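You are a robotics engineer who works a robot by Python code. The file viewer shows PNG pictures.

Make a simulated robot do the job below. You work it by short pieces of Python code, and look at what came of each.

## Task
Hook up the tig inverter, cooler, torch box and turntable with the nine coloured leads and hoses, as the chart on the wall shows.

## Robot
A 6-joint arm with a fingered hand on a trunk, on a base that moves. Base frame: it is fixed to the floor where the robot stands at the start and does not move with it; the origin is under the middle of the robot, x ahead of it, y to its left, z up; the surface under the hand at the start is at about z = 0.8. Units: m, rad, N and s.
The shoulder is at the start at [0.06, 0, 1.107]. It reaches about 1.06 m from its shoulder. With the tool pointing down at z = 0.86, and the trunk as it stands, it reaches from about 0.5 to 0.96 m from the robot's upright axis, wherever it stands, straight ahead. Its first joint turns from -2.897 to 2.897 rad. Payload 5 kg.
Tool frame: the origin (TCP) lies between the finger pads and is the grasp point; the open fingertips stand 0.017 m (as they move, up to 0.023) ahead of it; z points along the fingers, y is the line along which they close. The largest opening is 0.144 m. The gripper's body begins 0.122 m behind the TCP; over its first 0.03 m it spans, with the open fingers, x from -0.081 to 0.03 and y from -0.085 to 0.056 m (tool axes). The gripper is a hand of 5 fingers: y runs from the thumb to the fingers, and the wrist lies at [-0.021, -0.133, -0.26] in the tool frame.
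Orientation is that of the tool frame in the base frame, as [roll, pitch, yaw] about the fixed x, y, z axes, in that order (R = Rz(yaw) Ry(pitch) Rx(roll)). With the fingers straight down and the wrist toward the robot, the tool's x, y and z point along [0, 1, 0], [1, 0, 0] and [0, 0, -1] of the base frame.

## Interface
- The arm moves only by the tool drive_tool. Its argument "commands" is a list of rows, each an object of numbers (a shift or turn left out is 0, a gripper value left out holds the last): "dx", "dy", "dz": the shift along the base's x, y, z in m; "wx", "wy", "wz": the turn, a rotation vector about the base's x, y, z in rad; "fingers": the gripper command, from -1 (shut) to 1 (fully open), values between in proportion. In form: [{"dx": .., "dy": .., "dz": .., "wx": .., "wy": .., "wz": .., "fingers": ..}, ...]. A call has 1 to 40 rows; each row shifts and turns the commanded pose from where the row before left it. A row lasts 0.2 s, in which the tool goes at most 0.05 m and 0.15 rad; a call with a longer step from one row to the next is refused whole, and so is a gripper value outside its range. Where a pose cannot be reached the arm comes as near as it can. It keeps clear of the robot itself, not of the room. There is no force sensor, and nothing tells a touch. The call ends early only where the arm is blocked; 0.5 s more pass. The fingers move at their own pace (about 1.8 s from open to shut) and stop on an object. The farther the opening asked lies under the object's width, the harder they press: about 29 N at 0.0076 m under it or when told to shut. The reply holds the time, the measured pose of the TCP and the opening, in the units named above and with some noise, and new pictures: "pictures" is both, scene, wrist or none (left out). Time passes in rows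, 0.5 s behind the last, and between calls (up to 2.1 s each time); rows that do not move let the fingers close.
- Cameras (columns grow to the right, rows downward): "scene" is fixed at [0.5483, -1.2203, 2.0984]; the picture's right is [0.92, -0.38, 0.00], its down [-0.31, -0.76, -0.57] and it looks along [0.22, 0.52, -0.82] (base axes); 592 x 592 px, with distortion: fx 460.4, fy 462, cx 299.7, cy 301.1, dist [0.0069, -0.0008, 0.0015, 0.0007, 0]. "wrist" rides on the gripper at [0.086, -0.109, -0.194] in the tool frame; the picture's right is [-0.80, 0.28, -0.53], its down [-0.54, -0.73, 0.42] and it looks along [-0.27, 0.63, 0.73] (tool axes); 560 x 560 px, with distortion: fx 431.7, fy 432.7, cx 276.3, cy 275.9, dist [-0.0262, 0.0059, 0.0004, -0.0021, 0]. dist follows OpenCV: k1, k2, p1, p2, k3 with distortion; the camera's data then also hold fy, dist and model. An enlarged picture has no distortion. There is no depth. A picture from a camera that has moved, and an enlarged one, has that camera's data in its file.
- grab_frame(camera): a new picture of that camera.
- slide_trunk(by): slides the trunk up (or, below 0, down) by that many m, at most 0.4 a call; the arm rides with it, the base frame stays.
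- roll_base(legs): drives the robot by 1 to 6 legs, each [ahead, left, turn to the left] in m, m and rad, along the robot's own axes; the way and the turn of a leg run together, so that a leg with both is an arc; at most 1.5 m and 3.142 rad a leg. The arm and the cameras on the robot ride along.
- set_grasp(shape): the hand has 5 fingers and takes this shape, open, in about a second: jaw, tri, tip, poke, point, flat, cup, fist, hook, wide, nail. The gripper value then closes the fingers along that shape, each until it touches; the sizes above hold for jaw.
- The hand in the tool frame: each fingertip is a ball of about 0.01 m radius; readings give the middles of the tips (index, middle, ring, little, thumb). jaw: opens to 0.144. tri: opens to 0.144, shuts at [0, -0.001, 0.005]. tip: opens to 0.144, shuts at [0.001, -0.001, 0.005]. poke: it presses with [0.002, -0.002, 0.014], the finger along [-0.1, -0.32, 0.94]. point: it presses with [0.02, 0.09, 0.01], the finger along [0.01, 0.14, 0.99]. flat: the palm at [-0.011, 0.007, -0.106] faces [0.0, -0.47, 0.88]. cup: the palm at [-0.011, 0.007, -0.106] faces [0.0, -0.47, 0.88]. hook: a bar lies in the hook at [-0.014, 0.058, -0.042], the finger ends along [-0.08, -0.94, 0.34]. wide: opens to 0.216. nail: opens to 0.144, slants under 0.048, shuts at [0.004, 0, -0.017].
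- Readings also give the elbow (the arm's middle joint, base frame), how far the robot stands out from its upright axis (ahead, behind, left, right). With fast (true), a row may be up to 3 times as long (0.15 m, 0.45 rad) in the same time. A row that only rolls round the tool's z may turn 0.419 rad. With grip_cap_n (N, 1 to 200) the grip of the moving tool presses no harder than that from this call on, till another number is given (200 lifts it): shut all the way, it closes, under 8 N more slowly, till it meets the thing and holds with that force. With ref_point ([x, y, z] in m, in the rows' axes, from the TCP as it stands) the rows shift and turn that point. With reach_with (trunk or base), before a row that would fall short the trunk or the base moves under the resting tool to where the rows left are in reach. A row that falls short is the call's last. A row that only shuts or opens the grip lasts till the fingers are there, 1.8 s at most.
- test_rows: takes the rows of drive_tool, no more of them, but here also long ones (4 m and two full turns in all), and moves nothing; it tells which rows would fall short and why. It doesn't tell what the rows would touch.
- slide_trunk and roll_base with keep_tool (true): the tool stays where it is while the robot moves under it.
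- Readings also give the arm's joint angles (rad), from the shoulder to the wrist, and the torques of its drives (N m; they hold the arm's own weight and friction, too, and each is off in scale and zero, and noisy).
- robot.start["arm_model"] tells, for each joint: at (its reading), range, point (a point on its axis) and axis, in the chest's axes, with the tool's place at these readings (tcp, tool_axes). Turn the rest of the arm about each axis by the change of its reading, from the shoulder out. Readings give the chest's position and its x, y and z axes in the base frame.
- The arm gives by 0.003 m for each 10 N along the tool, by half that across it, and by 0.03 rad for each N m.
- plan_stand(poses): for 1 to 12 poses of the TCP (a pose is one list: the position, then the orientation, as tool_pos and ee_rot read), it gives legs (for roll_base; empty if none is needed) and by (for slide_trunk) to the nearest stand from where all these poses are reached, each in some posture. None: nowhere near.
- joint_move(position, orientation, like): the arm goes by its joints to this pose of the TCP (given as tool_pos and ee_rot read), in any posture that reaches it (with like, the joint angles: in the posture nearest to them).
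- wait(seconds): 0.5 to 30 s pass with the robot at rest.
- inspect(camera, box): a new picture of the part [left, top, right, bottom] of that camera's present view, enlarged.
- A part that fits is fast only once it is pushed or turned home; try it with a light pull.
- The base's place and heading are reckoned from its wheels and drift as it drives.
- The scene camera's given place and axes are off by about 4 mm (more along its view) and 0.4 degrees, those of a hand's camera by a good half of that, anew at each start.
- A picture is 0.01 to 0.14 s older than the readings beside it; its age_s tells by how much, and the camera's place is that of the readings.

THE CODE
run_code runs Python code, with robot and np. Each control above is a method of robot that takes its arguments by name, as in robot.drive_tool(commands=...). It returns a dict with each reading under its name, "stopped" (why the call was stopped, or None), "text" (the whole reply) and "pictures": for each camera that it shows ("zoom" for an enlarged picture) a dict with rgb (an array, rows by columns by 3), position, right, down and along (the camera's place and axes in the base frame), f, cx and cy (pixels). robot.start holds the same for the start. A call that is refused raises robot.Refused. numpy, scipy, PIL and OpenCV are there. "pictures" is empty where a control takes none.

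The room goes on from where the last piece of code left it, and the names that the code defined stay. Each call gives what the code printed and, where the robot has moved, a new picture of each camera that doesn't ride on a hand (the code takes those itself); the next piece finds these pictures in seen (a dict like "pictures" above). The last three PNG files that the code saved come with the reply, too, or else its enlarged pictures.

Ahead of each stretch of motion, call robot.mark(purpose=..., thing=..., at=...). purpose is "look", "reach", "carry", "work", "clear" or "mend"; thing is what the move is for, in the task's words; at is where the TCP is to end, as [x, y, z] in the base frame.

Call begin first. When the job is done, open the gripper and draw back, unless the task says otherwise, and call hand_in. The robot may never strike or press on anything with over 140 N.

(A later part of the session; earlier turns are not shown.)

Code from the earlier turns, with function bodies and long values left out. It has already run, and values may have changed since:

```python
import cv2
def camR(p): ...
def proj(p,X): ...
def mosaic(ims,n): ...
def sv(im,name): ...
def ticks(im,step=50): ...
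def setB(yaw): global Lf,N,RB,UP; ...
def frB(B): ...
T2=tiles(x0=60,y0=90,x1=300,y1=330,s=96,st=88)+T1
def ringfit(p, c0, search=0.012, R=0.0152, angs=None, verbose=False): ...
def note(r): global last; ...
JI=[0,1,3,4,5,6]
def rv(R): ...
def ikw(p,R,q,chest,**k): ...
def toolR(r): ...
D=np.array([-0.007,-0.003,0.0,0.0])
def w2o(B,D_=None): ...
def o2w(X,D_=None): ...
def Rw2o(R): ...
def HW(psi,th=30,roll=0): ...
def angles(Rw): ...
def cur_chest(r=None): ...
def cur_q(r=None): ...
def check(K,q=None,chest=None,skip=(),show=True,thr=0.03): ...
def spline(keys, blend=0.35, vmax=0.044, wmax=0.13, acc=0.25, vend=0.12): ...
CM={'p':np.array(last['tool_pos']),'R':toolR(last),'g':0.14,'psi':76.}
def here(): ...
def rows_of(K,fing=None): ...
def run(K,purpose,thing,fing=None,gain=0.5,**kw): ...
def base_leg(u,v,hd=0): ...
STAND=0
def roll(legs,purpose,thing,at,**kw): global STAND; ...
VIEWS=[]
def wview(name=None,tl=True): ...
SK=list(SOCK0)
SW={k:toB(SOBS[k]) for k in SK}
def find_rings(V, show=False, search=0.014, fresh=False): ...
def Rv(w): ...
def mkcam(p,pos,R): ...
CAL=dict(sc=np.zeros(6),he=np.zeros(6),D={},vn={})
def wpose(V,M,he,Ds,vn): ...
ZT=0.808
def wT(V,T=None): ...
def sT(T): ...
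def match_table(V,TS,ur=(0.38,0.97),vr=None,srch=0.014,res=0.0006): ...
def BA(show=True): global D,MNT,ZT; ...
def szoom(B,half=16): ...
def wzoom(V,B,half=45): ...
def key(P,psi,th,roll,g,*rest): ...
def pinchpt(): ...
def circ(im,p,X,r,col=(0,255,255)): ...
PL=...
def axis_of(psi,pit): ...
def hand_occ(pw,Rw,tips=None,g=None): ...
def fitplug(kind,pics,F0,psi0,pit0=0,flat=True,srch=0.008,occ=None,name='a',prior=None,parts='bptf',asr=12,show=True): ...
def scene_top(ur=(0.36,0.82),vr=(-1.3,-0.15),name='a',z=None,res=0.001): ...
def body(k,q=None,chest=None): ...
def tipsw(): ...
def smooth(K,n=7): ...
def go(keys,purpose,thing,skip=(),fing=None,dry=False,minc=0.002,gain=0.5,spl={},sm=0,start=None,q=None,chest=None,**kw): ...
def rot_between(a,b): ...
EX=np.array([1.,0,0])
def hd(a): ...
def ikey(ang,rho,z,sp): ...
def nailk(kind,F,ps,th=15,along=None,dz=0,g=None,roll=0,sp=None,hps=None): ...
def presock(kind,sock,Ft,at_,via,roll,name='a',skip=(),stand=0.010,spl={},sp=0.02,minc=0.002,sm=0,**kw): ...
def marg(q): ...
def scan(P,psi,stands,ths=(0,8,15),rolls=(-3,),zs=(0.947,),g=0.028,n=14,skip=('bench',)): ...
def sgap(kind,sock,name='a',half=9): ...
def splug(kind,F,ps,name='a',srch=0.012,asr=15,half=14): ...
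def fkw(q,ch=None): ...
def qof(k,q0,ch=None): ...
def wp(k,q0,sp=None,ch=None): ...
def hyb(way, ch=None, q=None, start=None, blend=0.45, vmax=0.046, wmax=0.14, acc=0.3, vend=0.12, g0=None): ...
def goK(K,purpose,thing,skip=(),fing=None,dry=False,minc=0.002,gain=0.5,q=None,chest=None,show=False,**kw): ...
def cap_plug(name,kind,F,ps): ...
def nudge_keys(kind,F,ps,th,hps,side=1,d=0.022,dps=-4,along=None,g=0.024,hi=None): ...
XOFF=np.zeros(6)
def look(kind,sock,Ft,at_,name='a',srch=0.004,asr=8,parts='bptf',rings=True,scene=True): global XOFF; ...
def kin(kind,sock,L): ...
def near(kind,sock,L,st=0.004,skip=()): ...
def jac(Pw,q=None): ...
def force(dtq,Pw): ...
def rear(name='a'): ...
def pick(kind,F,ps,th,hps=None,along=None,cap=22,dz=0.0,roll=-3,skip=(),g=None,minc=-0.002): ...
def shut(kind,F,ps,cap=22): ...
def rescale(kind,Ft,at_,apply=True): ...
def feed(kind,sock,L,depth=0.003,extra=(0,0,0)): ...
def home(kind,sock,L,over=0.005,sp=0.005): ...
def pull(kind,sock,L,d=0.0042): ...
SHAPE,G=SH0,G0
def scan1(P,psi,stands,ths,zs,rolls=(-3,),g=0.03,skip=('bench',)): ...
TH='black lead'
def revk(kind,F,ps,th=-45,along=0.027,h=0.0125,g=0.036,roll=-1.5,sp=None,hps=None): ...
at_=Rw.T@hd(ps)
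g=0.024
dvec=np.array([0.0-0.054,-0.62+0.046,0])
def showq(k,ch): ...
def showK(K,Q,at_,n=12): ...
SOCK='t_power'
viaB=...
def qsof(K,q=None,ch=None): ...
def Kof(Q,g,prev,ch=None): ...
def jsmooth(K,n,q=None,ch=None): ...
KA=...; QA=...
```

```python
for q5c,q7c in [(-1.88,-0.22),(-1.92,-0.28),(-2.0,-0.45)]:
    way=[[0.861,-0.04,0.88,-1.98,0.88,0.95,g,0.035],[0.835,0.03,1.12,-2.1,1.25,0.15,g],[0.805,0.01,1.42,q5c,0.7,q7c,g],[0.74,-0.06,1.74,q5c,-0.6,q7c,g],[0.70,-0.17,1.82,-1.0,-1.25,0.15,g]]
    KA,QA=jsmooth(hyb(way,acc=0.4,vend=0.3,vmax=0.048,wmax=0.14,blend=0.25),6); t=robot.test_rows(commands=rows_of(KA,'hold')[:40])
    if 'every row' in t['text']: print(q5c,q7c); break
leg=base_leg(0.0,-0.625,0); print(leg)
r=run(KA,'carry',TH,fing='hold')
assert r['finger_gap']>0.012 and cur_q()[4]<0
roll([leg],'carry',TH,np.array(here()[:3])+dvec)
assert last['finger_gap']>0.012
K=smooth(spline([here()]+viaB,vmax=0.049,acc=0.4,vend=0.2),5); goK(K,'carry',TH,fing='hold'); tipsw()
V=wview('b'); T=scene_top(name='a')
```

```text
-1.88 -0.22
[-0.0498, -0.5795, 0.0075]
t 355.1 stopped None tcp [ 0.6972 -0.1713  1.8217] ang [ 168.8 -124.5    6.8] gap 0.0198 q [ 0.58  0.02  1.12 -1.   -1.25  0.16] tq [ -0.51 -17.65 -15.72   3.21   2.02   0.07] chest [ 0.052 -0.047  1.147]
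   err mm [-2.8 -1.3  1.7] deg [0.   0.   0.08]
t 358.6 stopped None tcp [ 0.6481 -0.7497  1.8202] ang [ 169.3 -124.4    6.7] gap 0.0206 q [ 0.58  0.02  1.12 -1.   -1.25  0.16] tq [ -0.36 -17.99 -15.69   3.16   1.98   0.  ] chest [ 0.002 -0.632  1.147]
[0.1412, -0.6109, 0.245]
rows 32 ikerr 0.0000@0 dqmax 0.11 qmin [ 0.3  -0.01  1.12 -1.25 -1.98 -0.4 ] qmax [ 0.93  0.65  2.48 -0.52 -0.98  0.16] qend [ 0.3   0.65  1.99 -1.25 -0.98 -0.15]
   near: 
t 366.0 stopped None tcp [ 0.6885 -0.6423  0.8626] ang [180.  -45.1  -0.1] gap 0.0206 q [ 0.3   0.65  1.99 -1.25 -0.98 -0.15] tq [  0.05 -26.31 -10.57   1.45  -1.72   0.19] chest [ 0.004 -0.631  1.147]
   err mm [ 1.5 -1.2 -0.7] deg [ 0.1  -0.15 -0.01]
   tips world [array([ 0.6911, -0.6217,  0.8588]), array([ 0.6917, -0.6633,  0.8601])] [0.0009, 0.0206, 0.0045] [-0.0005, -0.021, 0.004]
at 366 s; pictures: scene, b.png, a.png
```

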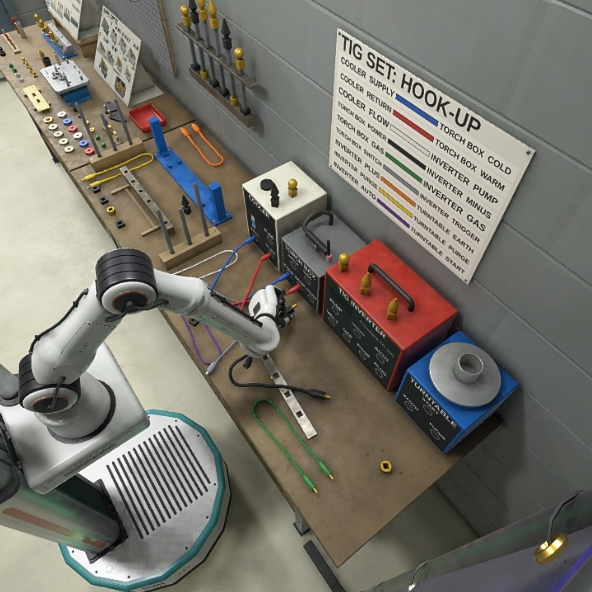

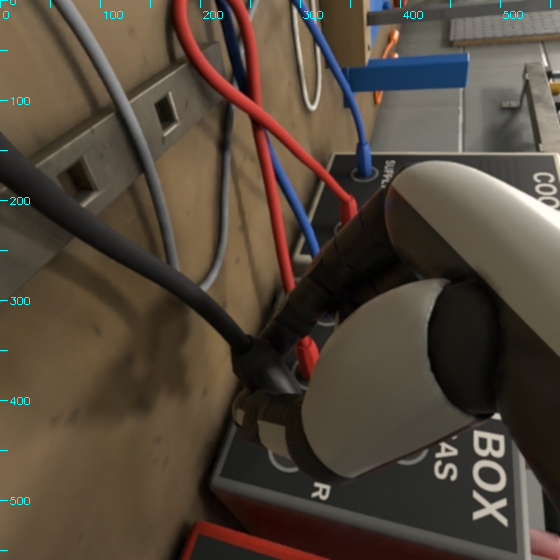

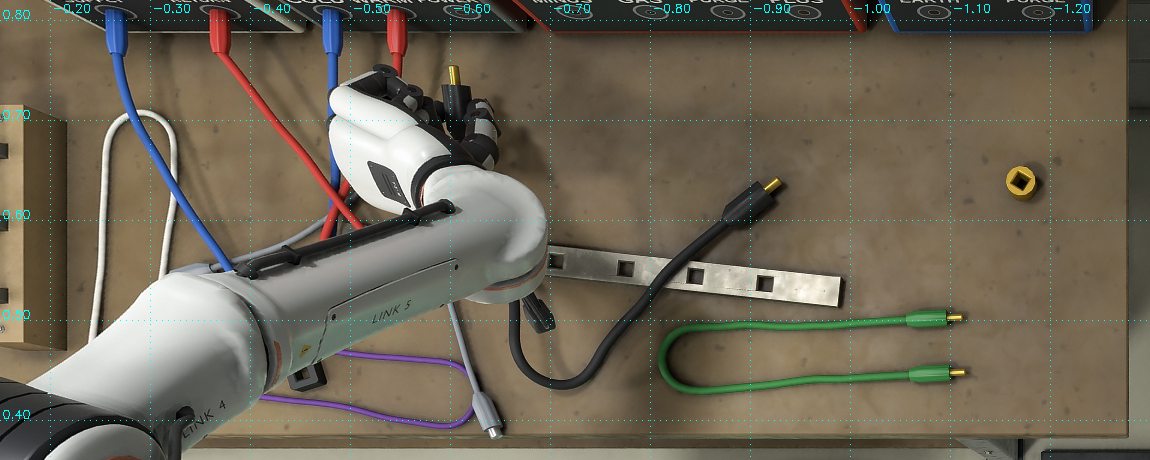

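```python
print(list(find_rings(V,fresh=True,show=True))); match_table(V,T2,srch=0.014,ur=(0.45,0.78))
ims=[wzoom(V,pinchpt(),70)['rgb'],szoom(pinchpt()+[0.01,0,0],15)['rgb']]; sv(mosaic(ims,2),'a')
cw=wT(V,[V['w']])[0]; im=ticks(V['w']['rgb'])
for k_ in SK:
    if np.dot(SW[k_]-cw['position'],cw['along'])>0.05: circ(im,cw,SW[k_],0.003)
sv(im,'b')
```

```text
c_supply [ 0.  -4.7  1.6] 0.01489 0.79 0.159 30.1 True
c_return [ 0.  -7.9  3.7] 0.01569 0.11 0.927 5.5 False
c_flow [  0.  -14.   -6.5] 0.0152 0.0 nan -0.1 False
t_cold [ 0.  -6.5 -1.4] 0.01499 0.29 0.617 5.8 False
t_warm [ 0.  -3.9  3. ] 0.01641 0.26 0.527 6.6 False
t_power [ 0.  -4.6  1.5] 0.01539 0.28 0.074 11.8 False
t_switch [ 0.  12.4 -4.6] 0.01583 0.03 0.0 0.7 False
t_gas [ 0.  -4.3  0.3] 0.01627 0.24 0.168 9.5 False
['c_supply']
few 2
at 366 s; pictures: a.png, b.png
```

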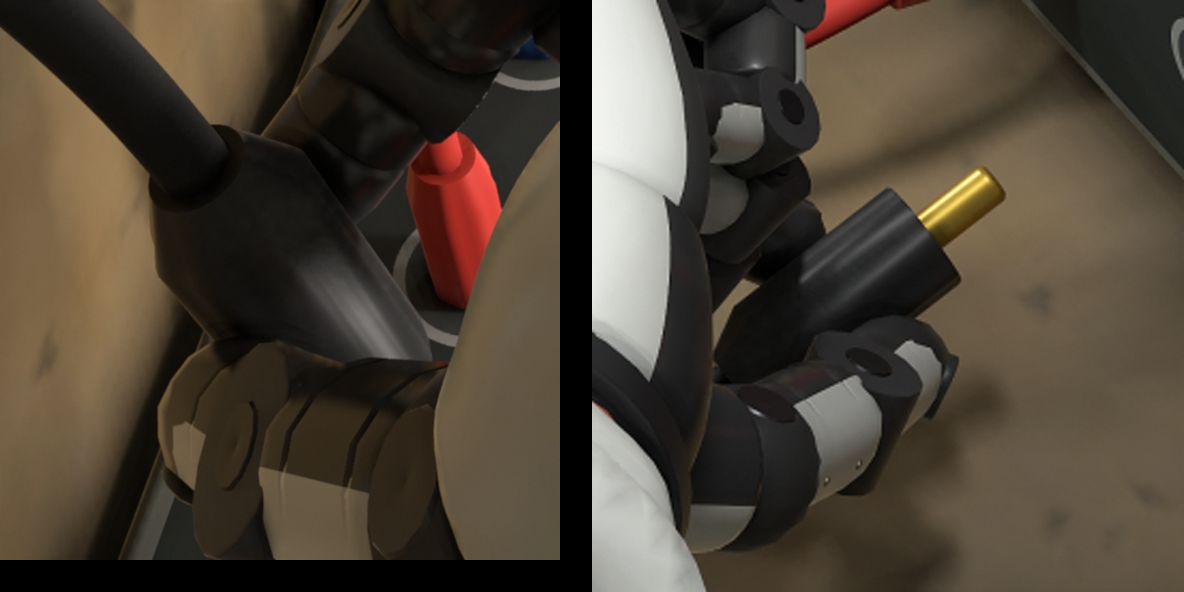

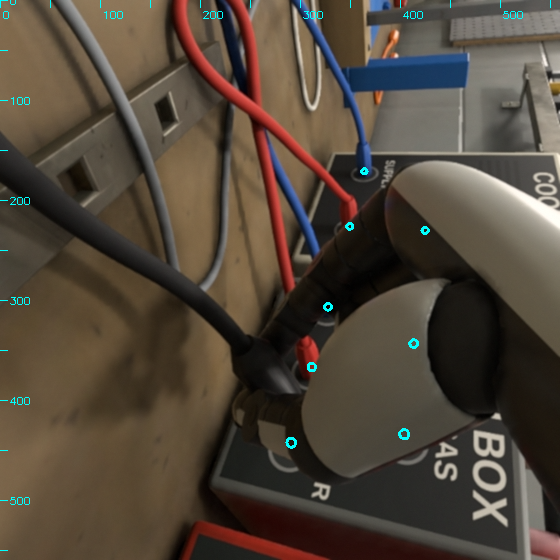

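```python
def rings_any(V,ks,okmin=0.2,show=True):
    V['rings']={}; cw=wT(V,[V['w']])[0]
    for k in ks:
        dist=np.linalg.norm(SW[k]-cw['position']); p=wzoom(V,SW[k],int(max(30,432*0.028/dist))); po=mkcam(p,frB(p['position']),RB@camR(p))
        try: c,r,okf,sd,sc=ringfit(po,SW[k],search=0.008)
        except Exception as e: print(k,e); continue
        good=okf>okmin and sd<0.25 and abs(r-0.0148)<0.0009
        if show: print('  ',k,((c-SW[k])*1000).round(1),round(r,4),round(okf,2),round(sd,2),good)
        if good: V['rings'][k]=proj(cw,c)
D[1]-=0.0046; CAL['D'][STAND]=D.copy()
rings_any(V,['c_supply','t_warm','t_power','t_gas','t_cold'])
pw,Rw,pc,_=wpose(V,MNT,CAL['he'],D,np.zeros(6)); c=pw+Rw@G
pics=[szoom(c+[0.015,0,0.005],14),wzoom(V,c,70)]
Fh,psh,pith=fitplug('pow',pics,c+0.028*axis_of(0,np.radians(20)),0,20,flat=False,srch=0.005,asr=12,occ=hand_occ(pw,Rw),name='a'); print(c,Fh-c)
```

```text
   c_supply [ 0.  -1.1  1.5] 0.0148 0.79 0.15 True
   t_warm [0.  0.8 2. ] 0.0156 0.24 0.34 False
   t_power [0.  1.1 1.3] 0.0154 0.29 0.28 False
   t_gas [ 0.   1.6 -0.3] 0.0164 0.24 0.18 False
   t_cold [ 0.  -0.4 -0.9] 0.0151 0.28 0.65 False
plug face [ 0.7114 -0.6403  0.8692] psi -2.6 pitch 17.8 n [43, 23] inl 0.94 sd mm [0.12 0.2  0.34] [0.5 0.7]
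[ 0.6902 -0.6373  0.8592] [ 0.0212 -0.003   0.01  ]
at 366 s; pictures: a.png
```

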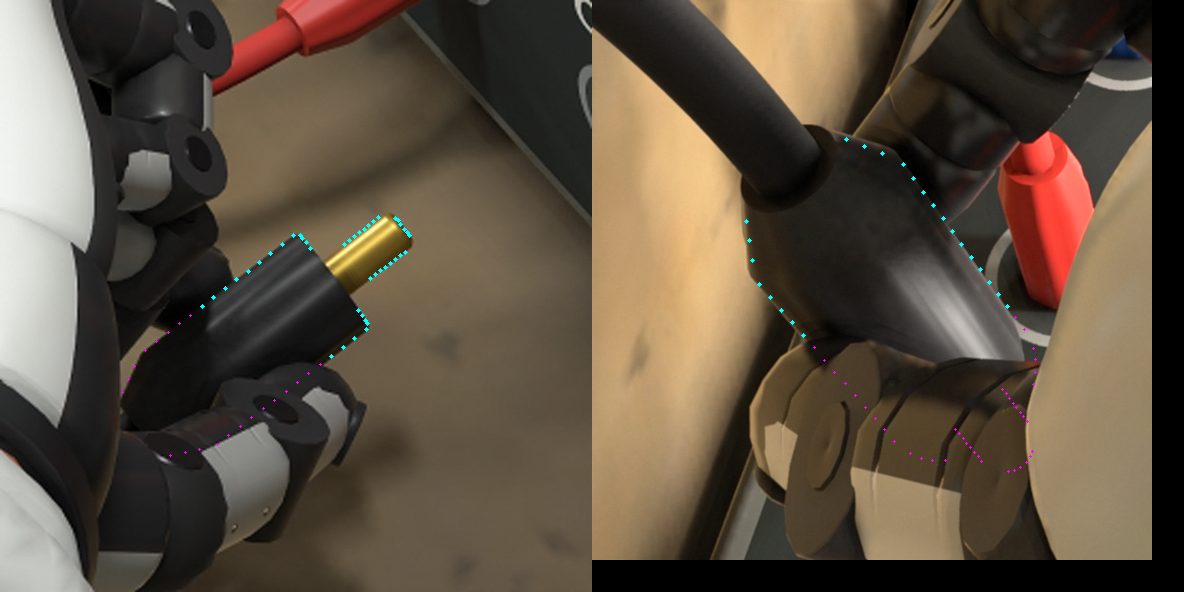

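```python
t0=np.array(last['joint torques'])[JI]
go([key([0.705,-0.66,0.835],180,-50,-1.5,g,0.02),key([0.712,-0.665,ZT+0.0118],180,-52,-1.5,g,0.008)],'mend',TH,fing='hold',skip=['bench'],gain=0.1); tipsw(); print('   touch',force(np.array(last['joint torques'])[JI]-t0,pinchpt())[0])
c=pinchpt(); Fs,pss=splug('pow',c[:2]+[0.024,0],0,'a',srch=0.006,asr=9); print(c,Fs-c)
V=wview('b',tl=False); VIEWS.pop()
```

```text
rows 6 ikerr 0.0000@2 dqmax 0.06 qmin [ 0.31  0.65  1.9  -1.25 -1.11 -0.36] qmax [ 0.37  0.85  1.99 -1.08 -0.98 -0.15] qend [ 0.37  0.85  1.9  -1.08 -1.11 -0.36]
   near: 
t 367.7 stopped None tcp [ 0.7099 -0.6646  0.817 ] ang [180.  -52.1  -1.1] gap 0.0209 q [ 0.37  0.85  1.89 -1.08 -1.11 -0.36] tq [ -0.33 -28.01  -9.3    1.12  -1.91   0.26] chest [ 0.004 -0.627  1.147]
   err mm [0.9 0.5 1.8] deg [-0.35 -0.1  -0.01]
   tips world [array([ 0.7133, -0.6449,  0.8128]), array([ 0.7136, -0.6847,  0.8156])] [0.0016, 0.0196, 0.0055] [-0.0015, -0.0202, 0.0035]
   touch [ 3.4  0.3 -2.4]
plug face [ 0.7354 -0.6658  0.8119] psi -0.1 pitch 0.1 n [58] inl 1.00 sd mm [0.11 0.11 0.2 ] [0.2 0.2]
[ 0.7121 -0.6649  0.8118] [ 0.0233 -0.0009  0.    ]
at 368 s; pictures: scene, a.png, b.png
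```

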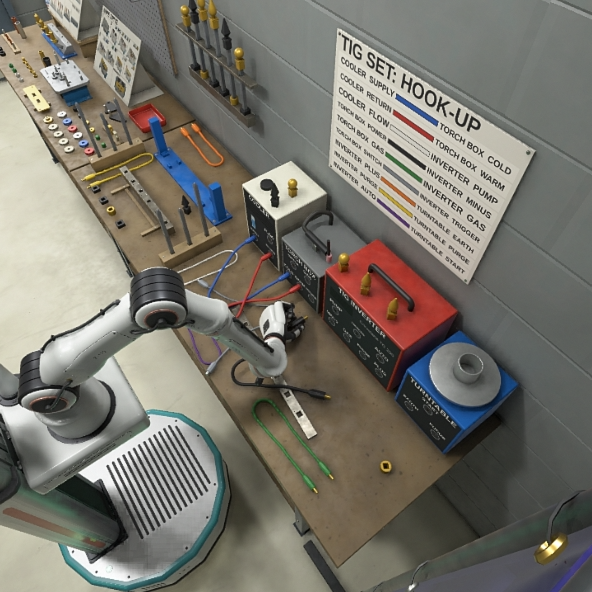

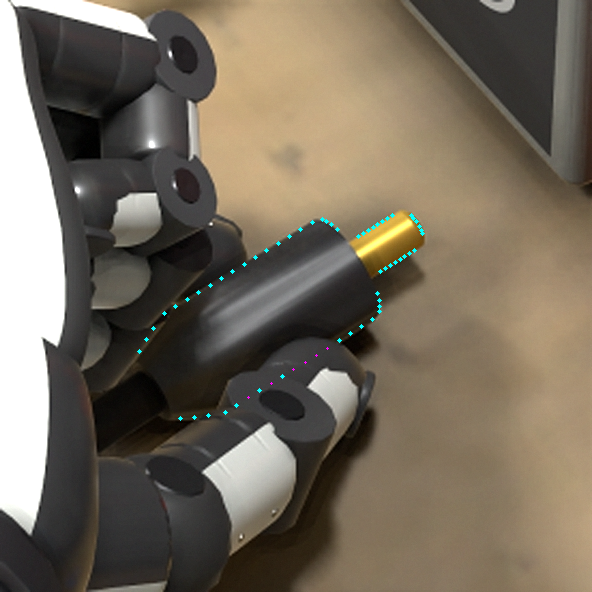

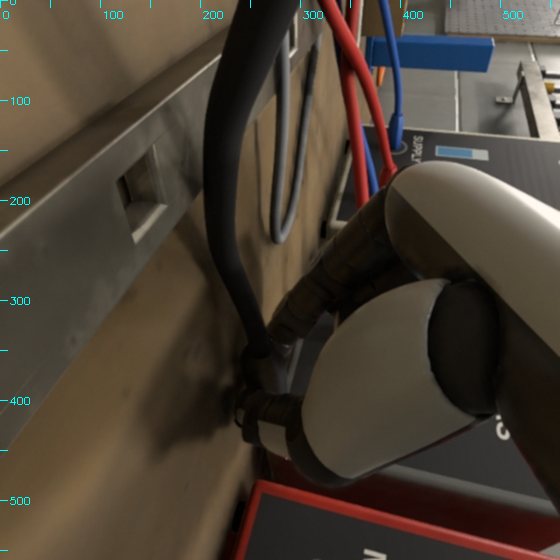

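```python
def look2(kind,Ft,at_,name='a',srch=0.003,asr=8,sock=None,parts='bptf',hs=14):
    V=wview(tl=False); i=len(VIEWS)-1; CAL['vn'][i]=XOFF; m=PL[kind]
    pw,Rw,pc,_=wpose(V,MNT,CAL['he'],D,XOFF); F=pw+Rw@Ft; a=Rw@at_
    pics=[szoom(F-0.004*a,hs),wzoom(V,F-0.025*a,70)]
    F,ps,pit=fitplug(kind,pics,F,np.degrees(np.arctan2(a[1],a[0])),np.degrees(np.arcsin(a[2])),flat=False,srch=srch,asr=asr,occ=hand_occ(pw,Rw),name=name,parts=parts)
    VIEWS.pop(); CAL['vn'].pop(i,None); a=axis_of(np.radians(ps),np.radians(pit)); tip=F+m['Lp']*a; Ft2=Rw.T@(F-pw); at2=Rw.T@a; cc=Ft2-at2*np.dot(Ft2-G,at2)-G
    print('  ',('tip-socket mm %s face gap %.1f'%(((tip-SW[sock])*1000).round(1),(SW[sock][0]-F[0])*1000)) if sock else '','| in tool',Ft2.round(4),at2.round(3),'angle %.1f off'%np.degrees(np.arctan2(at2[2],abs(at2[0]))),(Rw@cc*1000).round(1),'along %.1f'%(np.dot(Ft2-G,at2)*1000))
    return dict(F=F,a=a,tip=tip,Ft=Ft2,at=at2,pw=pw,Rw=Rw)
XOFF=np.zeros(6)
V=dict(w=robot.grab_frame(camera='wrist')['pictures']['wrist'],p=np.array(last['tool_pos']),R=toolR(last)); pw,Rw,_,_=wpose(V,MNT,CAL['he'],D,XOFF); print(pw+Rw@G)
Ft=Rw.T@(Fs-pw); at_=Rw.T@hd(pss)
L=look2('pow',Ft,at_); print((L['F']-Fs)*1000)
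```

```text
[ 0.7125 -0.664   0.8129]
plug face [ 0.7368 -0.6641  0.8085] psi -1.9 pitch 2.9 n [46, 23] inl 0.97 sd mm [0.11 0.16 0.27] [0.3 0.5]
    | in tool [-0.0105 -0.0001  0.0264] [-0.654 -0.031  0.756] angle 49.1 off [ 0.3  0.8 -5.6] along 24.0
[ 1.3915  1.7357 -3.3373]
at 368 s; pictures: a.png
```

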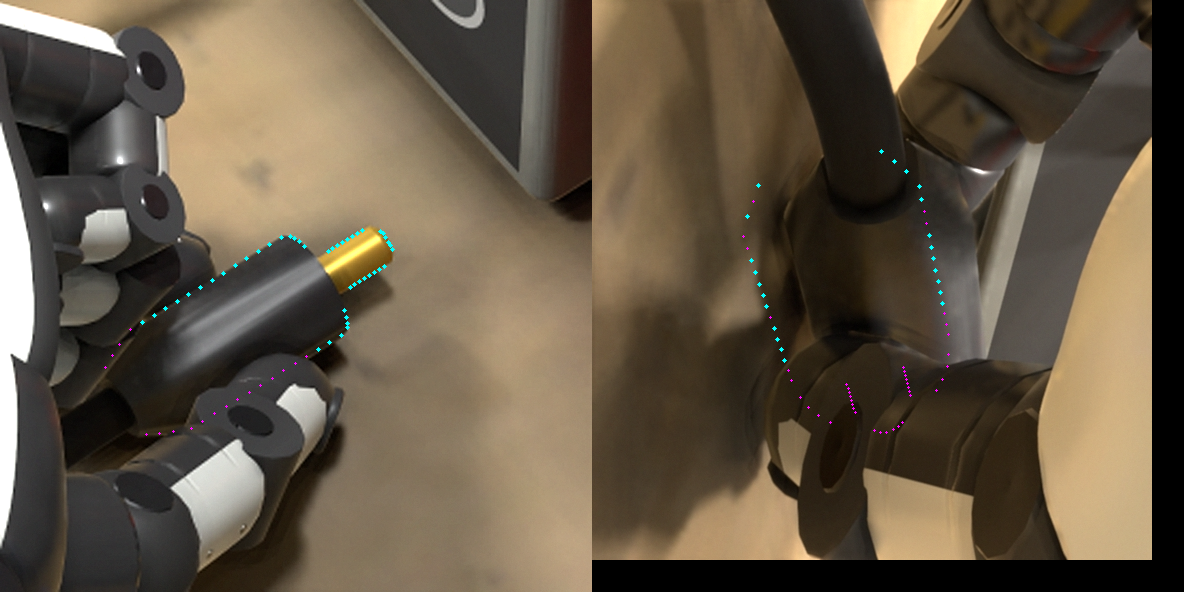

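```python
def looks(kind,sock,Ft,at_,name='a',hs=13,srch=0.003,parts='bpf',sy=0.0002):
    # scene camera only: the plug stays centred between the pads
    V=dict(w=robot.grab_frame(camera='wrist')['pictures']['wrist'],p=np.array(last['tool_pos']),R=toolR(last)); pw,Rw,pc,_=wpose(V,MNT,CAL['he'],D,XOFF); F=pw+Rw@Ft; a=Rw@at_; m=PL[kind]
    def prior(y):
        aa=Rw.T@axis_of(y[3],y[4]); f=Rw.T@(y[:3]-pw); return [(f[1]-Ft[1])/sy,(aa[1]-at_[1])/0.012]
    p=szoom(F+0.002*a,hs); F,ps,pit=fitplug(kind,[p],F,np.degrees(np.arctan2(a[1],a[0])),np.degrees(np.arcsin(a[2])),flat=False,srch=srch,asr=4,name=None,prior=prior,parts=parts)
    im=fitplug.ims[0]; t=np.linspace(0,2*np.pi,24)[:,None]
    for u,v in proj(p,SW[sock]+0.0147*(np.cos(t)*[0,1,0]+np.sin(t)*[0,0,1])): cv2.circle(im,(int(round(u)),int(round(v))),1,(255,255,0),-1)
    if name: sv(im,name)
    a=axis_of(np.radians(ps),np.radians(pit)); tip=F+m['Lp']*a; Ft2=Rw.T@(F-pw); at2=Rw.T@a; cc=Ft2-at2*np.dot(Ft2-G,at2)-G
    print('   tip-socket mm %s face gap %.1f'%(((tip-SW[sock])*1000).round(1),(SW[sock][0]-F[0])*1000),'| in tool',Ft2.round(4),at2.round(3),'angle %.1f off'%np.degrees(np.arctan2(at2[2],abs(at2[0]))),(Rw@cc*1000).round(1),'along %.1f'%(np.dot(Ft2-G,at2)*1000))
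    return dict(F=F,a=a,tip=tip,Ft=Ft2,at=at2,pw=pw,Rw=Rw)
def pose_for(Ft,at_,Fw,Rref,sp=None):
    R=rot_between(Rref@at_,EX)@Rref; a=angles(R); h=here(); a+=360*np.round((np.array(h[3:6])-a)/360); return list(np.array(Fw)-R@Ft)+list(a)+[CM['g'],sp]
k=here(); kk=pose_for(Ft,at_,SW[SOCK]-[0.0175+0.009,0,0],HW(*k[3:6]),0.015); k1=list(k); k1[2]+=0.03; k1[1]+=0.01; k1[0]+=0.004
go([k1+[0.02],kk],'carry',TH,fing=-1,skip=['bench'],grip_cap_n=20); tipsw()
L=looks('pow',SOCK,Ft,at_); L2=look2('pow',L['Ft'],L['at'],name='b',sock=SOCK,srch=0.001,asr=0)
```

```text
rows 5 ikerr 0.0000@0 dqmax 0.04 qmin [ 0.3   0.75  1.9  -1.11 -1.11 -0.36] qmax [ 0.37  0.85  1.92 -1.08 -1.06 -0.26] qend [ 0.3   0.75  1.9  -1.11 -1.06 -0.26]
   near: P_t_warm 0.023(itip@5)
t 369.2 stopped None tcp [ 0.7327 -0.6394  0.8641] ang [180.  -52.1  -1. ] gap 0.0202 q [ 0.3   0.74  1.89 -1.11 -1.05 -0.26] tq [  0.16 -27.32 -10.68   1.55  -1.94   0.14] chest [ 0.004 -0.627  1.147]
   err mm [0.1 0.1 0. ] deg [-0.42  0.01 -0.07]
   tips world [array([ 0.736 , -0.621 ,  0.8608]), array([ 0.7354, -0.6596,  0.8631])] [0.0009, 0.0183, 0.0048] [-0.0011, -0.0202, 0.0025]
plug face [ 0.7579 -0.641   0.865 ] psi -0.0 pitch 4.1 n [51] inl 1.00 sd mm [0.23 0.21 0.39] [0.6 1.1]
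   tip-socket mm [-9.7  0.1  6.8] face gap 27.1 | in tool [-0.0164 -0.0018  0.019 ] [-0.668  0.002  0.744] angle 48.1 off [-0.2 -1.9  3.2] along 22.4
plug face [ 0.7587 -0.6404  0.8641] psi -2.1 pitch 7.2 n [47, 23] inl 0.97 sd mm [0.1  0.14 0.23] [0.4 0.5]
   tip-socket mm [-9.   0.1  6.9] face gap 26.3 | in tool [-0.0161 -0.0012  0.0202] [-0.708 -0.032  0.706] angle 44.9 off [-0.1 -0.5  1. ] along 23.3
at 369 s; pictures: scene, a.png, b.png
```

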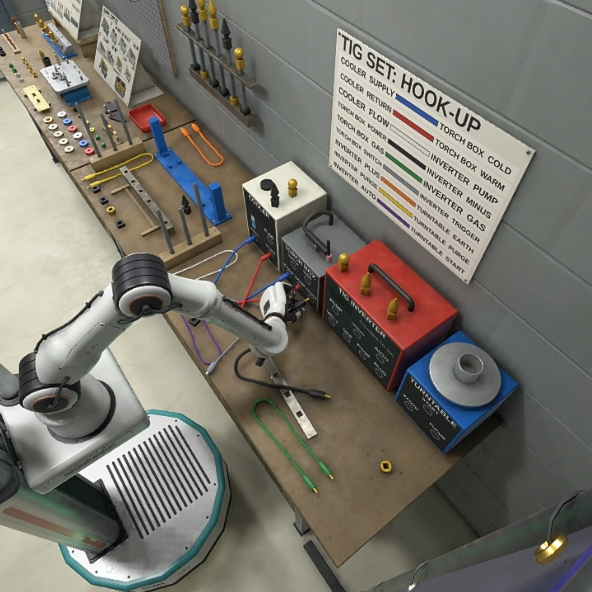

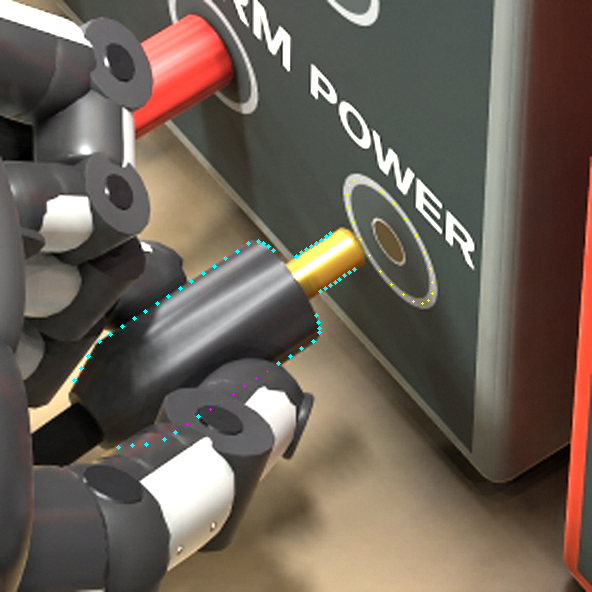

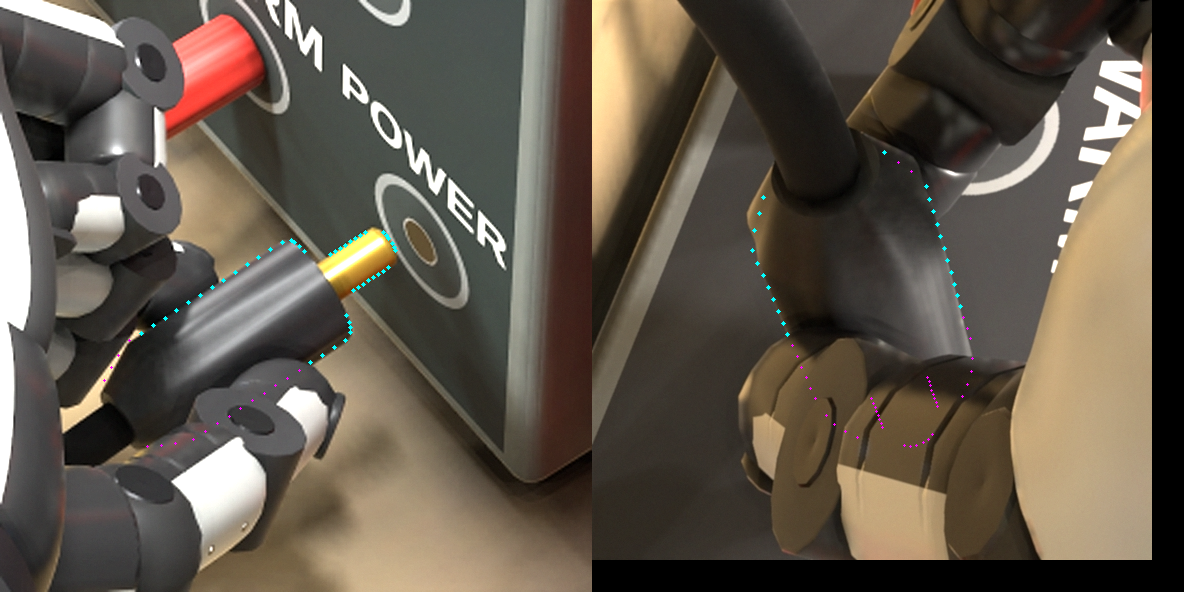

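```python
Lm=dict(L2); Lm['a']=axis_of(np.radians(-1.2),np.radians(6.5)); Lm['at']=L2['Rw'].T@Lm['a']; Lm['Ft']=L2['Rw'].T@(L2['tip']-0.0175*Lm['a']-L2['pw'])
L=near('pow',SOCK,Lm,st=0.003); t_free=np.array(last['joint torques'])[JI]
L=look2('pow',L['Ft'],L['at'],name='b',sock=SOCK,srch=0.002,asr=4)
```

```text
rows 136 ikerr 0.8611@121 dqmax 0.60 qmin [-0.56  0.65  0.03 -1.11 -2.86 -1.6 ] qmax [ 0.3   2.03  2.11  2.86 -0.78  2.07] qend [-0.27  2.03  0.03  2.86 -2.49  1.54]
   near: inv -0.119(cam@98), tbox -0.084(p1@60), cooler -0.081(wrist@56), those -0.056(wrist@69), bench -0.042(fore@136), F3 -0.038(wrist@106), handle -0.038(wrist@101), F1 -0.032(wrist@56), wall -0.032(wrist@82), torch -0.016(cuff2@65), tcap -0.010(p4@83), F5 -0.008(wrist@61), flat -0.008(fore@136), pk3 -0.004(fore@113), P_c_return 0.006(fore@133), F4 0.010(wrist@109), P_t_warm 0.014(tIP@62), F2 0.021(cuff2@98), P_t_cold 0.024(fore@133)
Traceback (most recent call last):
  File "code172", line 2, in <module>
    L=near('pow',SOCK,Lm,st=0.003); t_free=np.array(last['joint torques'])[JI]
  File "code137", line 7, in near
    shift([([0.55*d,e[1],e[2]],0.016),([d,e[1],e[2]],0.008)],L,square=1.0,skip=skip); return kin(kind,sock,L)
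    ~~~~~^^^^^^^^^^^^^^^^^^^^^^^^^^^^^^^^^^^^^^^^^^^^^^^^^^^^^^^^^^^^^^^^^^^^^^^^^^^
  File "code77", line 7, in shift
    return go([list(p+np.array(d))+list(a)+[k[6],sp] for d,sp in keys_d],purpose,TH,fing=fing,gain=0,skip=skip,minc=minc,spl=dict(acc=0.25,vend=0.06),**kw)
  File "code61", line 18, in go
    if E.max()>0.001 or bad: raise RuntimeError('check failed %s'%bad)
                             ^^^^^^^^^^^^^^^^^^^^^^^^^^^^^^^^^^^^^^^^^
RuntimeError: check failed []
at 369 s; pictures: none, as the robot has not moved
```

```python
def shift(keys_d,L=None,purpose='work',square=0.0,fing='hold',skip=(),minc=-0.004,**kw):
    k=np.array(here()); Rw=HW(*k[3:6]); p=k[:3]; a=k[3:6]
    if square and L is not None:
        dR=Rv(square*rv(rot_between(L['a'],EX))); tip=p+(L['tip']-L['pw']); p=tip+dR@(p-tip); a=angles(dR@Rw); a+=360*np.round((k[3:6]-a)/360)
    return go([list(p+np.array(d))+list(a)+[k[6],sp] for d,sp in keys_d],purpose,TH,fing=fing,gain=0,skip=skip,minc=minc,spl=dict(acc=0.25,vend=0.06),**kw)
L=near('pow',SOCK,Lm,st=0.003); t_free=np.array(last['joint torques'])[JI]
L=look2('pow',L['Ft'],L['at'],name='b',sock=SOCK,srch=0.002,asr=4)
```

```text
rows 4 ikerr 0.0000@0 dqmax 0.07 qmin [ 0.3   0.75  1.8  -1.31 -1.06 -0.27] qmax [ 0.3   0.75  1.9  -1.11 -1.01 -0.04] qend [ 0.3   0.75  1.8  -1.31 -1.01 -0.04]
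   near: P_t_warm 0.022(itip@4)
t 370.5 stopped None tcp [ 0.7376 -0.641   0.8626] ang [-178.8  -45.5   -1.3] gap 0.0192 q [ 0.3   0.76  1.8  -1.31 -1.01 -0.03] tq [ -0.16 -29.44 -11.65   1.87  -1.5    0.12] chest [ 0.004 -0.627  1.147]
   err mm [-1.  -0.6  0.5] deg [-0.05  0.09  0.19]
   by kinematics: tip-socket [-3.1 -0.3  0.7] gap 20.6 axis [ 0.3 -0.1]
plug face [ 0.7636 -0.6419  0.8608] psi 1.1 pitch 1.3 n [39, 21] inl 1.00 sd mm [0.13 0.17 0.25] [0.4 0.5]
   tip-socket mm [-3.9 -0.4  1.8] face gap 21.4 | in tool [-0.0161 -0.0018  0.019 ] [-0.716 -0.002  0.698] angle 44.3 off [ 0.  -1.8  1.6] along 22.3
at 371 s; pictures: scene, b.png
```

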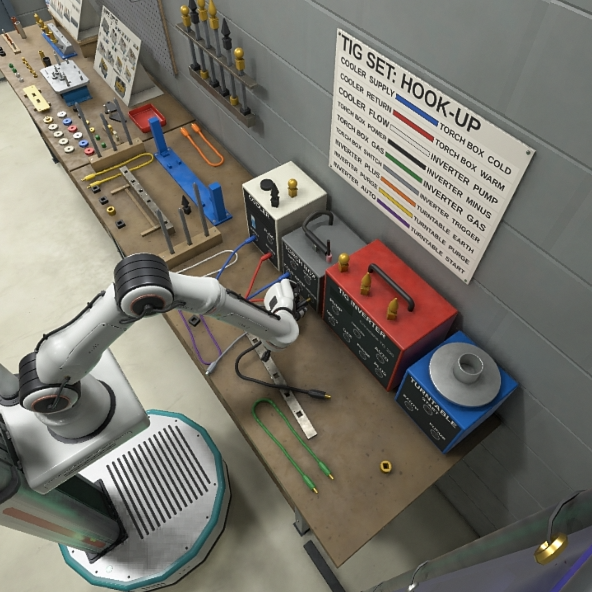

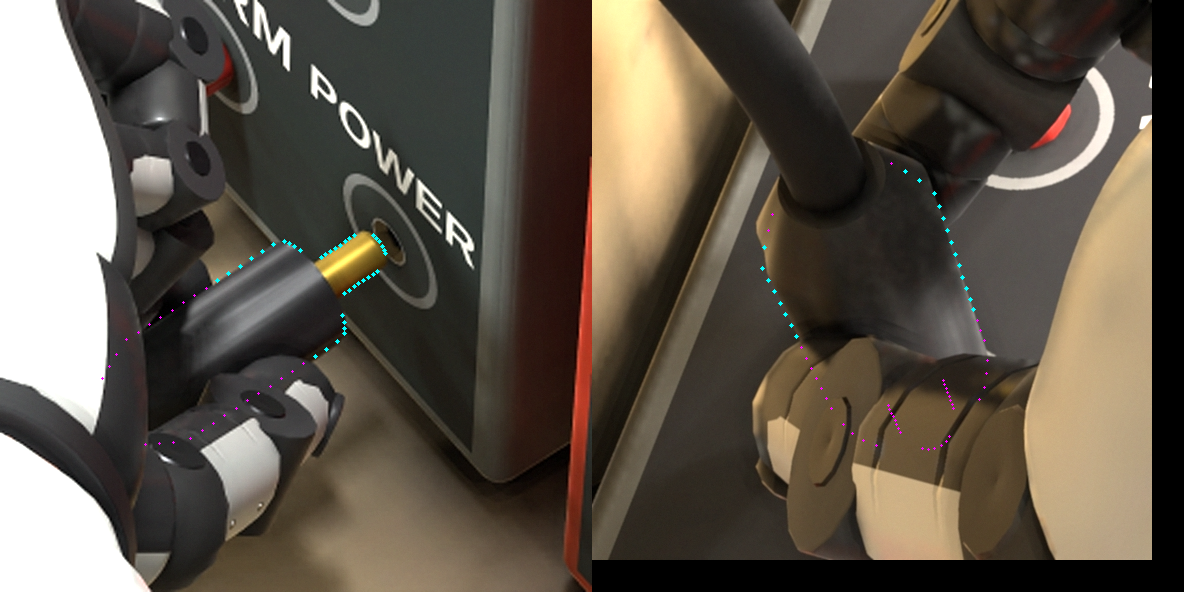

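```python
L=feed('pow',SOCK,L,depth=0.0045,extra=(0,-0.0002,0.0))
a=szoom(SW[SOCK]-[0.015,0,0],12); sv(a['rgb'],'a')
```

```text
rows 4 ikerr 0.0000@0 dqmax 0.01 qmin [ 0.29  0.75  1.77 -1.31 -1.01 -0.04] qmax [ 0.3   0.77  1.8  -1.31 -1.01 -0.02] qend [ 0.29  0.77  1.77 -1.31 -1.01 -0.02]
   near: P_t_warm 0.020(iDIP@4), tbox 0.024(ttip@4)
t 372.0 stopped None tcp [ 0.7436 -0.6397  0.8601] ang [-178.7  -45.5   -1.2] gap 0.0184 q [ 0.29  0.77  1.78 -1.32 -1.01 -0.02] tq [  0.09 -31.24 -15.66   3.09  -0.85  -0.29] chest [ 0.001 -0.627  1.147]
   err mm [-3.5  0.5 -0.2] deg [-0.09  0.09  0.26]
   force [-8.6  0.3  0.5]
   by kinematics: tip-socket [ 0.7  0.2 -1.2] gap 16.8 axis [1.2 1.2]
at 372 s; pictures: scene, a.png
```

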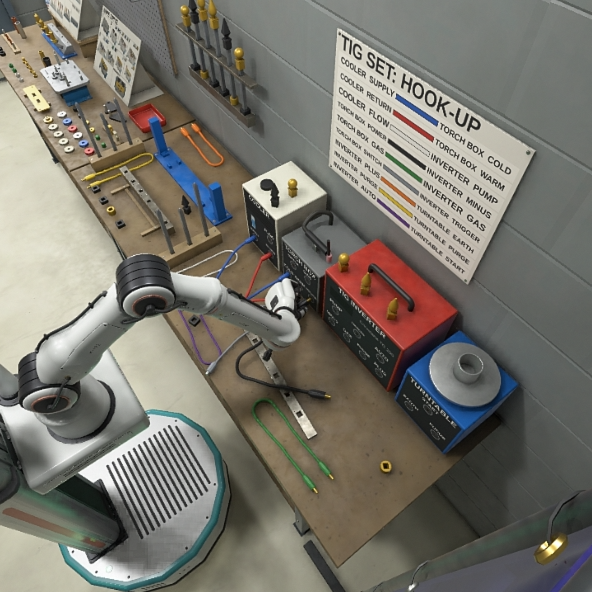

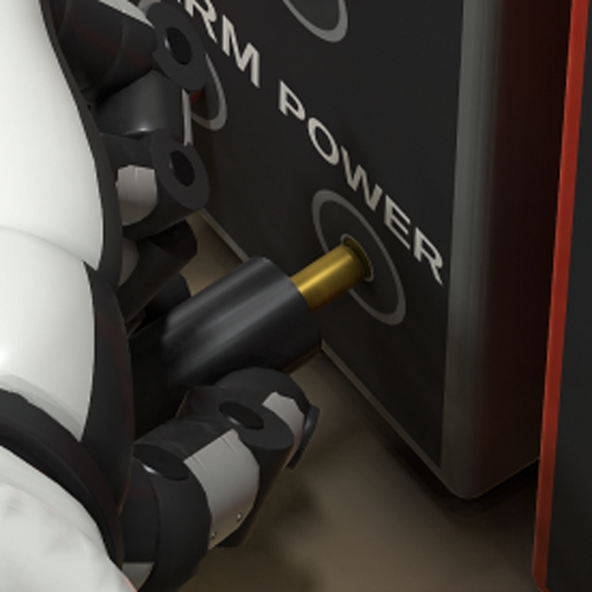

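```python
def onpanel(kind,sock,L,name='a',du=0.0003):
    m=PL[kind]; S=SW[sock]; out=[]
    for _ in range(2):
        p=szoom(S-[0.010,0,0],8); a=L['a']; F0=S+[du,0,0]-m['Lp']*a
        pr=lambda y:[((y[:3]+m['Lp']*axis_of(y[3],y[4]))[0]-S[0]-du)/0.00005,(y[3]-np.arctan2(a[1],a[0]))/0.02]
        F,ps,pit=fitplug(kind,[p],F0,np.degrees(np.arctan2(a[1],a[0])),np.degrees(np.arcsin(a[2])),flat=False,srch=0.002,asr=4,name=None,prior=pr,parts='bpf')
        out.append(F+m['Lp']*axis_of(np.radians(ps),np.radians(pit))-S)
    im=fitplug.ims[0]; t=np.linspace(0,2*np.pi,24)[:,None]
    for r_ in (0.0147,m['rp']+0.0006):
        for u,v in proj(p,S+r_*(np.cos(t)*[0,1,0]+np.sin(t)*[0,0,1])): cv2.circle(im,(int(round(u)),int(round(v))),1,(255,255,0),-1)
    sv(mosaic([im,np.clip(p['rgb']*1.6,0,255).astype(np.uint8)],2),name); print((np.array(out)*1000).round(1)); return np.mean(out,0)
e=onpanel('pow',SOCK,L)
L2=look2('pow',L['Ft'],L['at'],name='b',sock=SOCK,srch=0.002,asr=4)
```

```text
plug face [ 0.7678 -0.6392  0.8547] psi 0.9 pitch 1.5 n [46] inl 1.00 sd mm [0.05 0.31 0.58] [0.9 1.7]
plug face [ 0.7678 -0.6392  0.8547] psi 1.1 pitch 1.1 n [46] inl 1.00 sd mm [0.05 0.31 0.58] [0.9 1.7]
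[[ 0.3  2.3 -4.3]
 [ 0.3  2.3 -4.4]]
plug face [ 0.768  -0.6405  0.8575] psi -2.1 pitch 4.7 n [34, 22] inl 0.96 sd mm [0.17 0.19 0.29] [0.4 0.5]
   tip-socket mm [ 0.5 -0.  -0.5] face gap 17.0 | in tool [-0.0157 -0.001   0.0191] [-0.757 -0.058  0.651] angle 40.7 off [ 0.   0.3 -0.2] along 22.2
at 372 s; pictures: a.png, b.png
```

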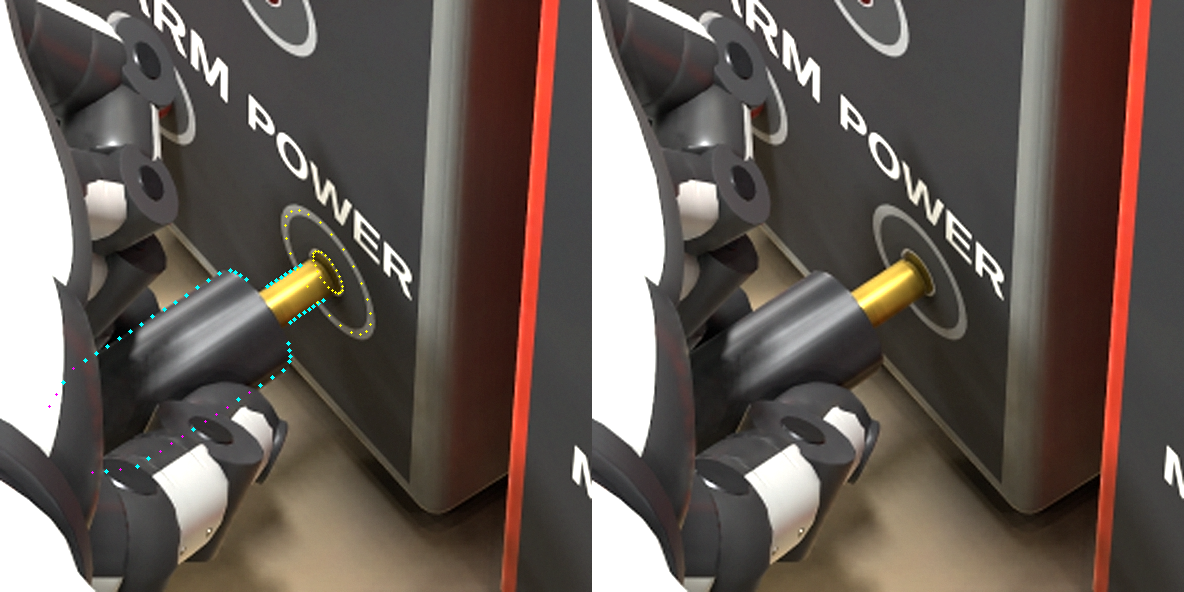

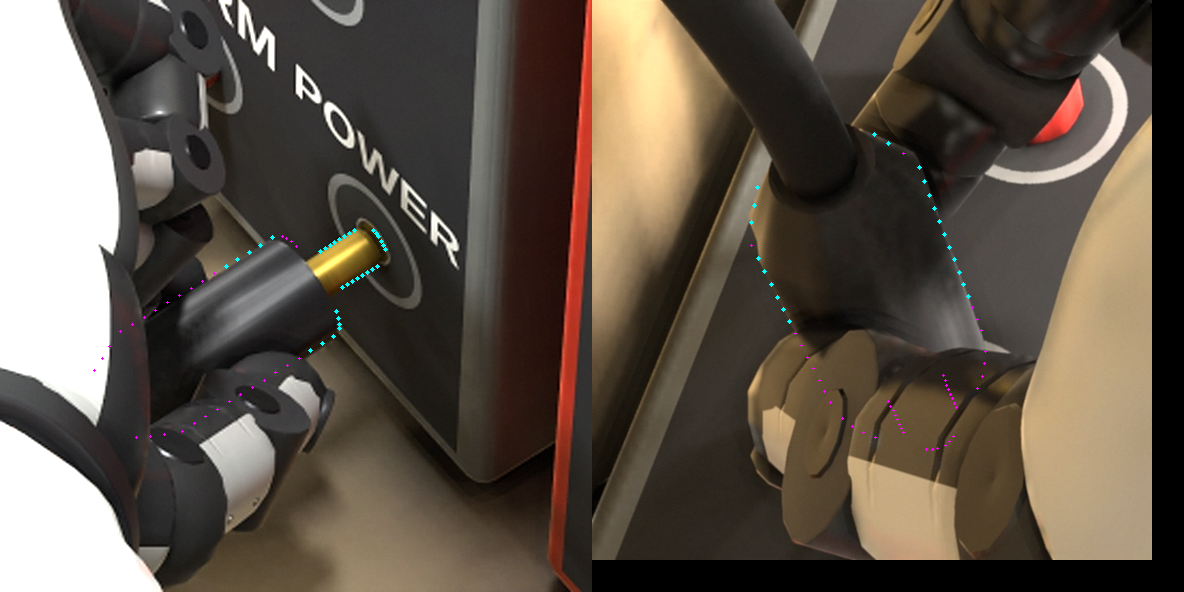

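```python
def retry(kind,sock,L,dv,dz,depth=0.0):
    lag=max(here()[0]-o2w(last['tool_pos'])[0],0); b=-lag-0.002
    shift([([b,0,0],0.005),([b,dv,dz],0.003),([depth,dv,dz],0.003)]); print('   force',force(np.array(last['joint torques'])[JI]-t_free,L['tip'])[0]); return kin(kind,sock,L)
L=retry('pow',SOCK,L,-0.0011,0.0024)
a=szoom(SW[SOCK]-[0.010,0,0],8); sv(np.clip(a['rgb']*1.5,0,255).astype(np.uint8),'a')
```

```text
rows 4 ikerr 0.0000@1 dqmax 0.02 qmin [ 0.29  0.76  1.77 -1.32 -1.01 -0.03] qmax [ 0.29  0.78  1.78 -1.31 -1.   -0.01] qend [ 0.29  0.77  1.77 -1.32 -1.01 -0.01]
   near: P_t_warm 0.020(iDIP@0), tbox 0.024(ttip@0)
t 373.1 stopped None tcp [ 0.7438 -0.6424  0.8635] ang [-178.6  -45.5   -1.2] gap 0.0184 q [ 0.3   0.77  1.78 -1.33 -1.01 -0.01] tq [  0.24 -31.51 -16.38   2.96  -0.72  -0.22] chest [ 0.002 -0.627  1.147]
   err mm [-3.2 -1.1  0.8] deg [-0.09  0.09  0.38]
   force [-8.7  0.7  0.5]
   by kinematics: tip-socket [ 0.9 -1.7  2.3] gap 16.6 axis [1.3 1.2]
at 373 s; pictures: scene, a.png
```

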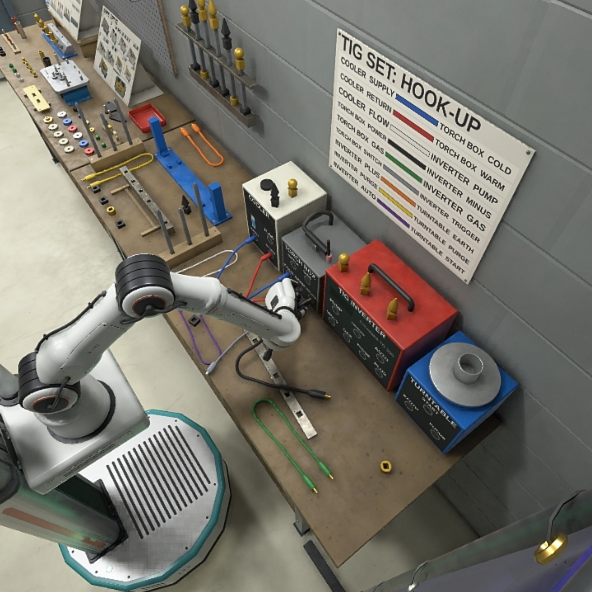

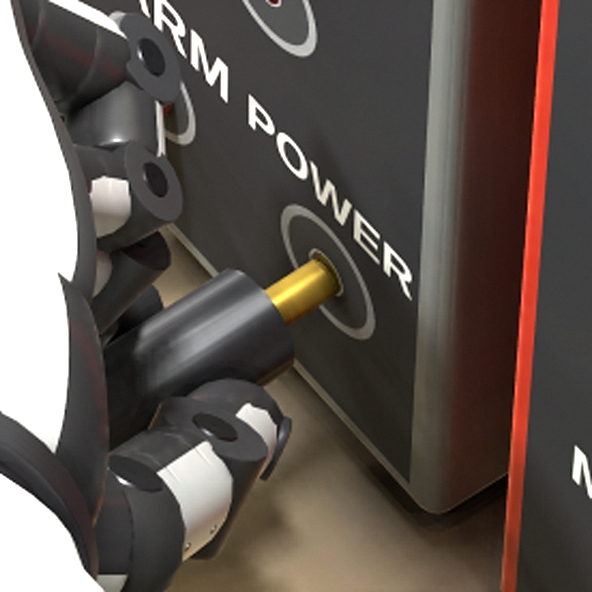

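```python
e=onpanel('pow',SOCK,L)
dt=np.array(last['joint torques'])[JI]-t_free; print(dt)
k=here(); P,Rr,names=body(k,cur_q(),cur_chest())
for n,Pp in [('tip',L['tip'])]+[(n,P[names.index(n)]) for n in ('iDIP','mPIP','rPIP','lPIP','cam')]: print(n,force(dt,Pp))
V=wview('b',tl=False); VIEWS.pop()
```

```text
plug face [ 0.7678 -0.6403  0.8564] psi 1.6 pitch -1.0 n [44] inl 1.00 sd mm [0.05 0.31 0.58] [0.8 1.6]
plug face [ 0.7678 -0.6403  0.8564] psi 1.6 pitch -1.1 n [45] inl 1.00 sd mm [0.05 0.31 0.57] [0.8 1.5]
[[ 0.3  1.3 -3.3]
 [ 0.3  1.4 -3.4]]
[ 0.4  -2.07 -4.73  1.09  0.78 -0.34]
tip (array([-8.7,  0.7,  0.5]), array([1.1, 0.6, 0.9]), array([ 0.02,  0.05, -0.53, -0.21,  0.  ,  0.03]))
iDIP (array([-7.9,  0.5, -0.3]), array([0.9, 0.7, 0.8]), array([-0.06,  0.21, -0.78, -0.33, -0.03, -0.17]))
mPIP (array([-6.9,  0.4, -0.9]), array([0.8, 0.7, 0.7]), array([-0.11,  0.18, -1.21, -0.33, -0.02, -0.4 ]))
rPIP (array([-7.1,  0.2, -1.3]), array([0.9, 0.7, 0.7]), array([ 0.09,  0.34, -1.12, -0.32,  0.06, -0.43]))
lPIP (array([-7.3,  0.1, -1.8]), array([0.9, 0.7, 0.7]), array([ 0.27,  0.53, -1.04, -0.28,  0.15, -0.47]))
cam (array([-7.8, -0. , -3.5]), array([0.8, 0.7, 1. ]), array([ 1.46,  1.2 , -0.72,  0.79,  0.92,  0.04]))
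at 373 s; pictures: a.png, b.png
```

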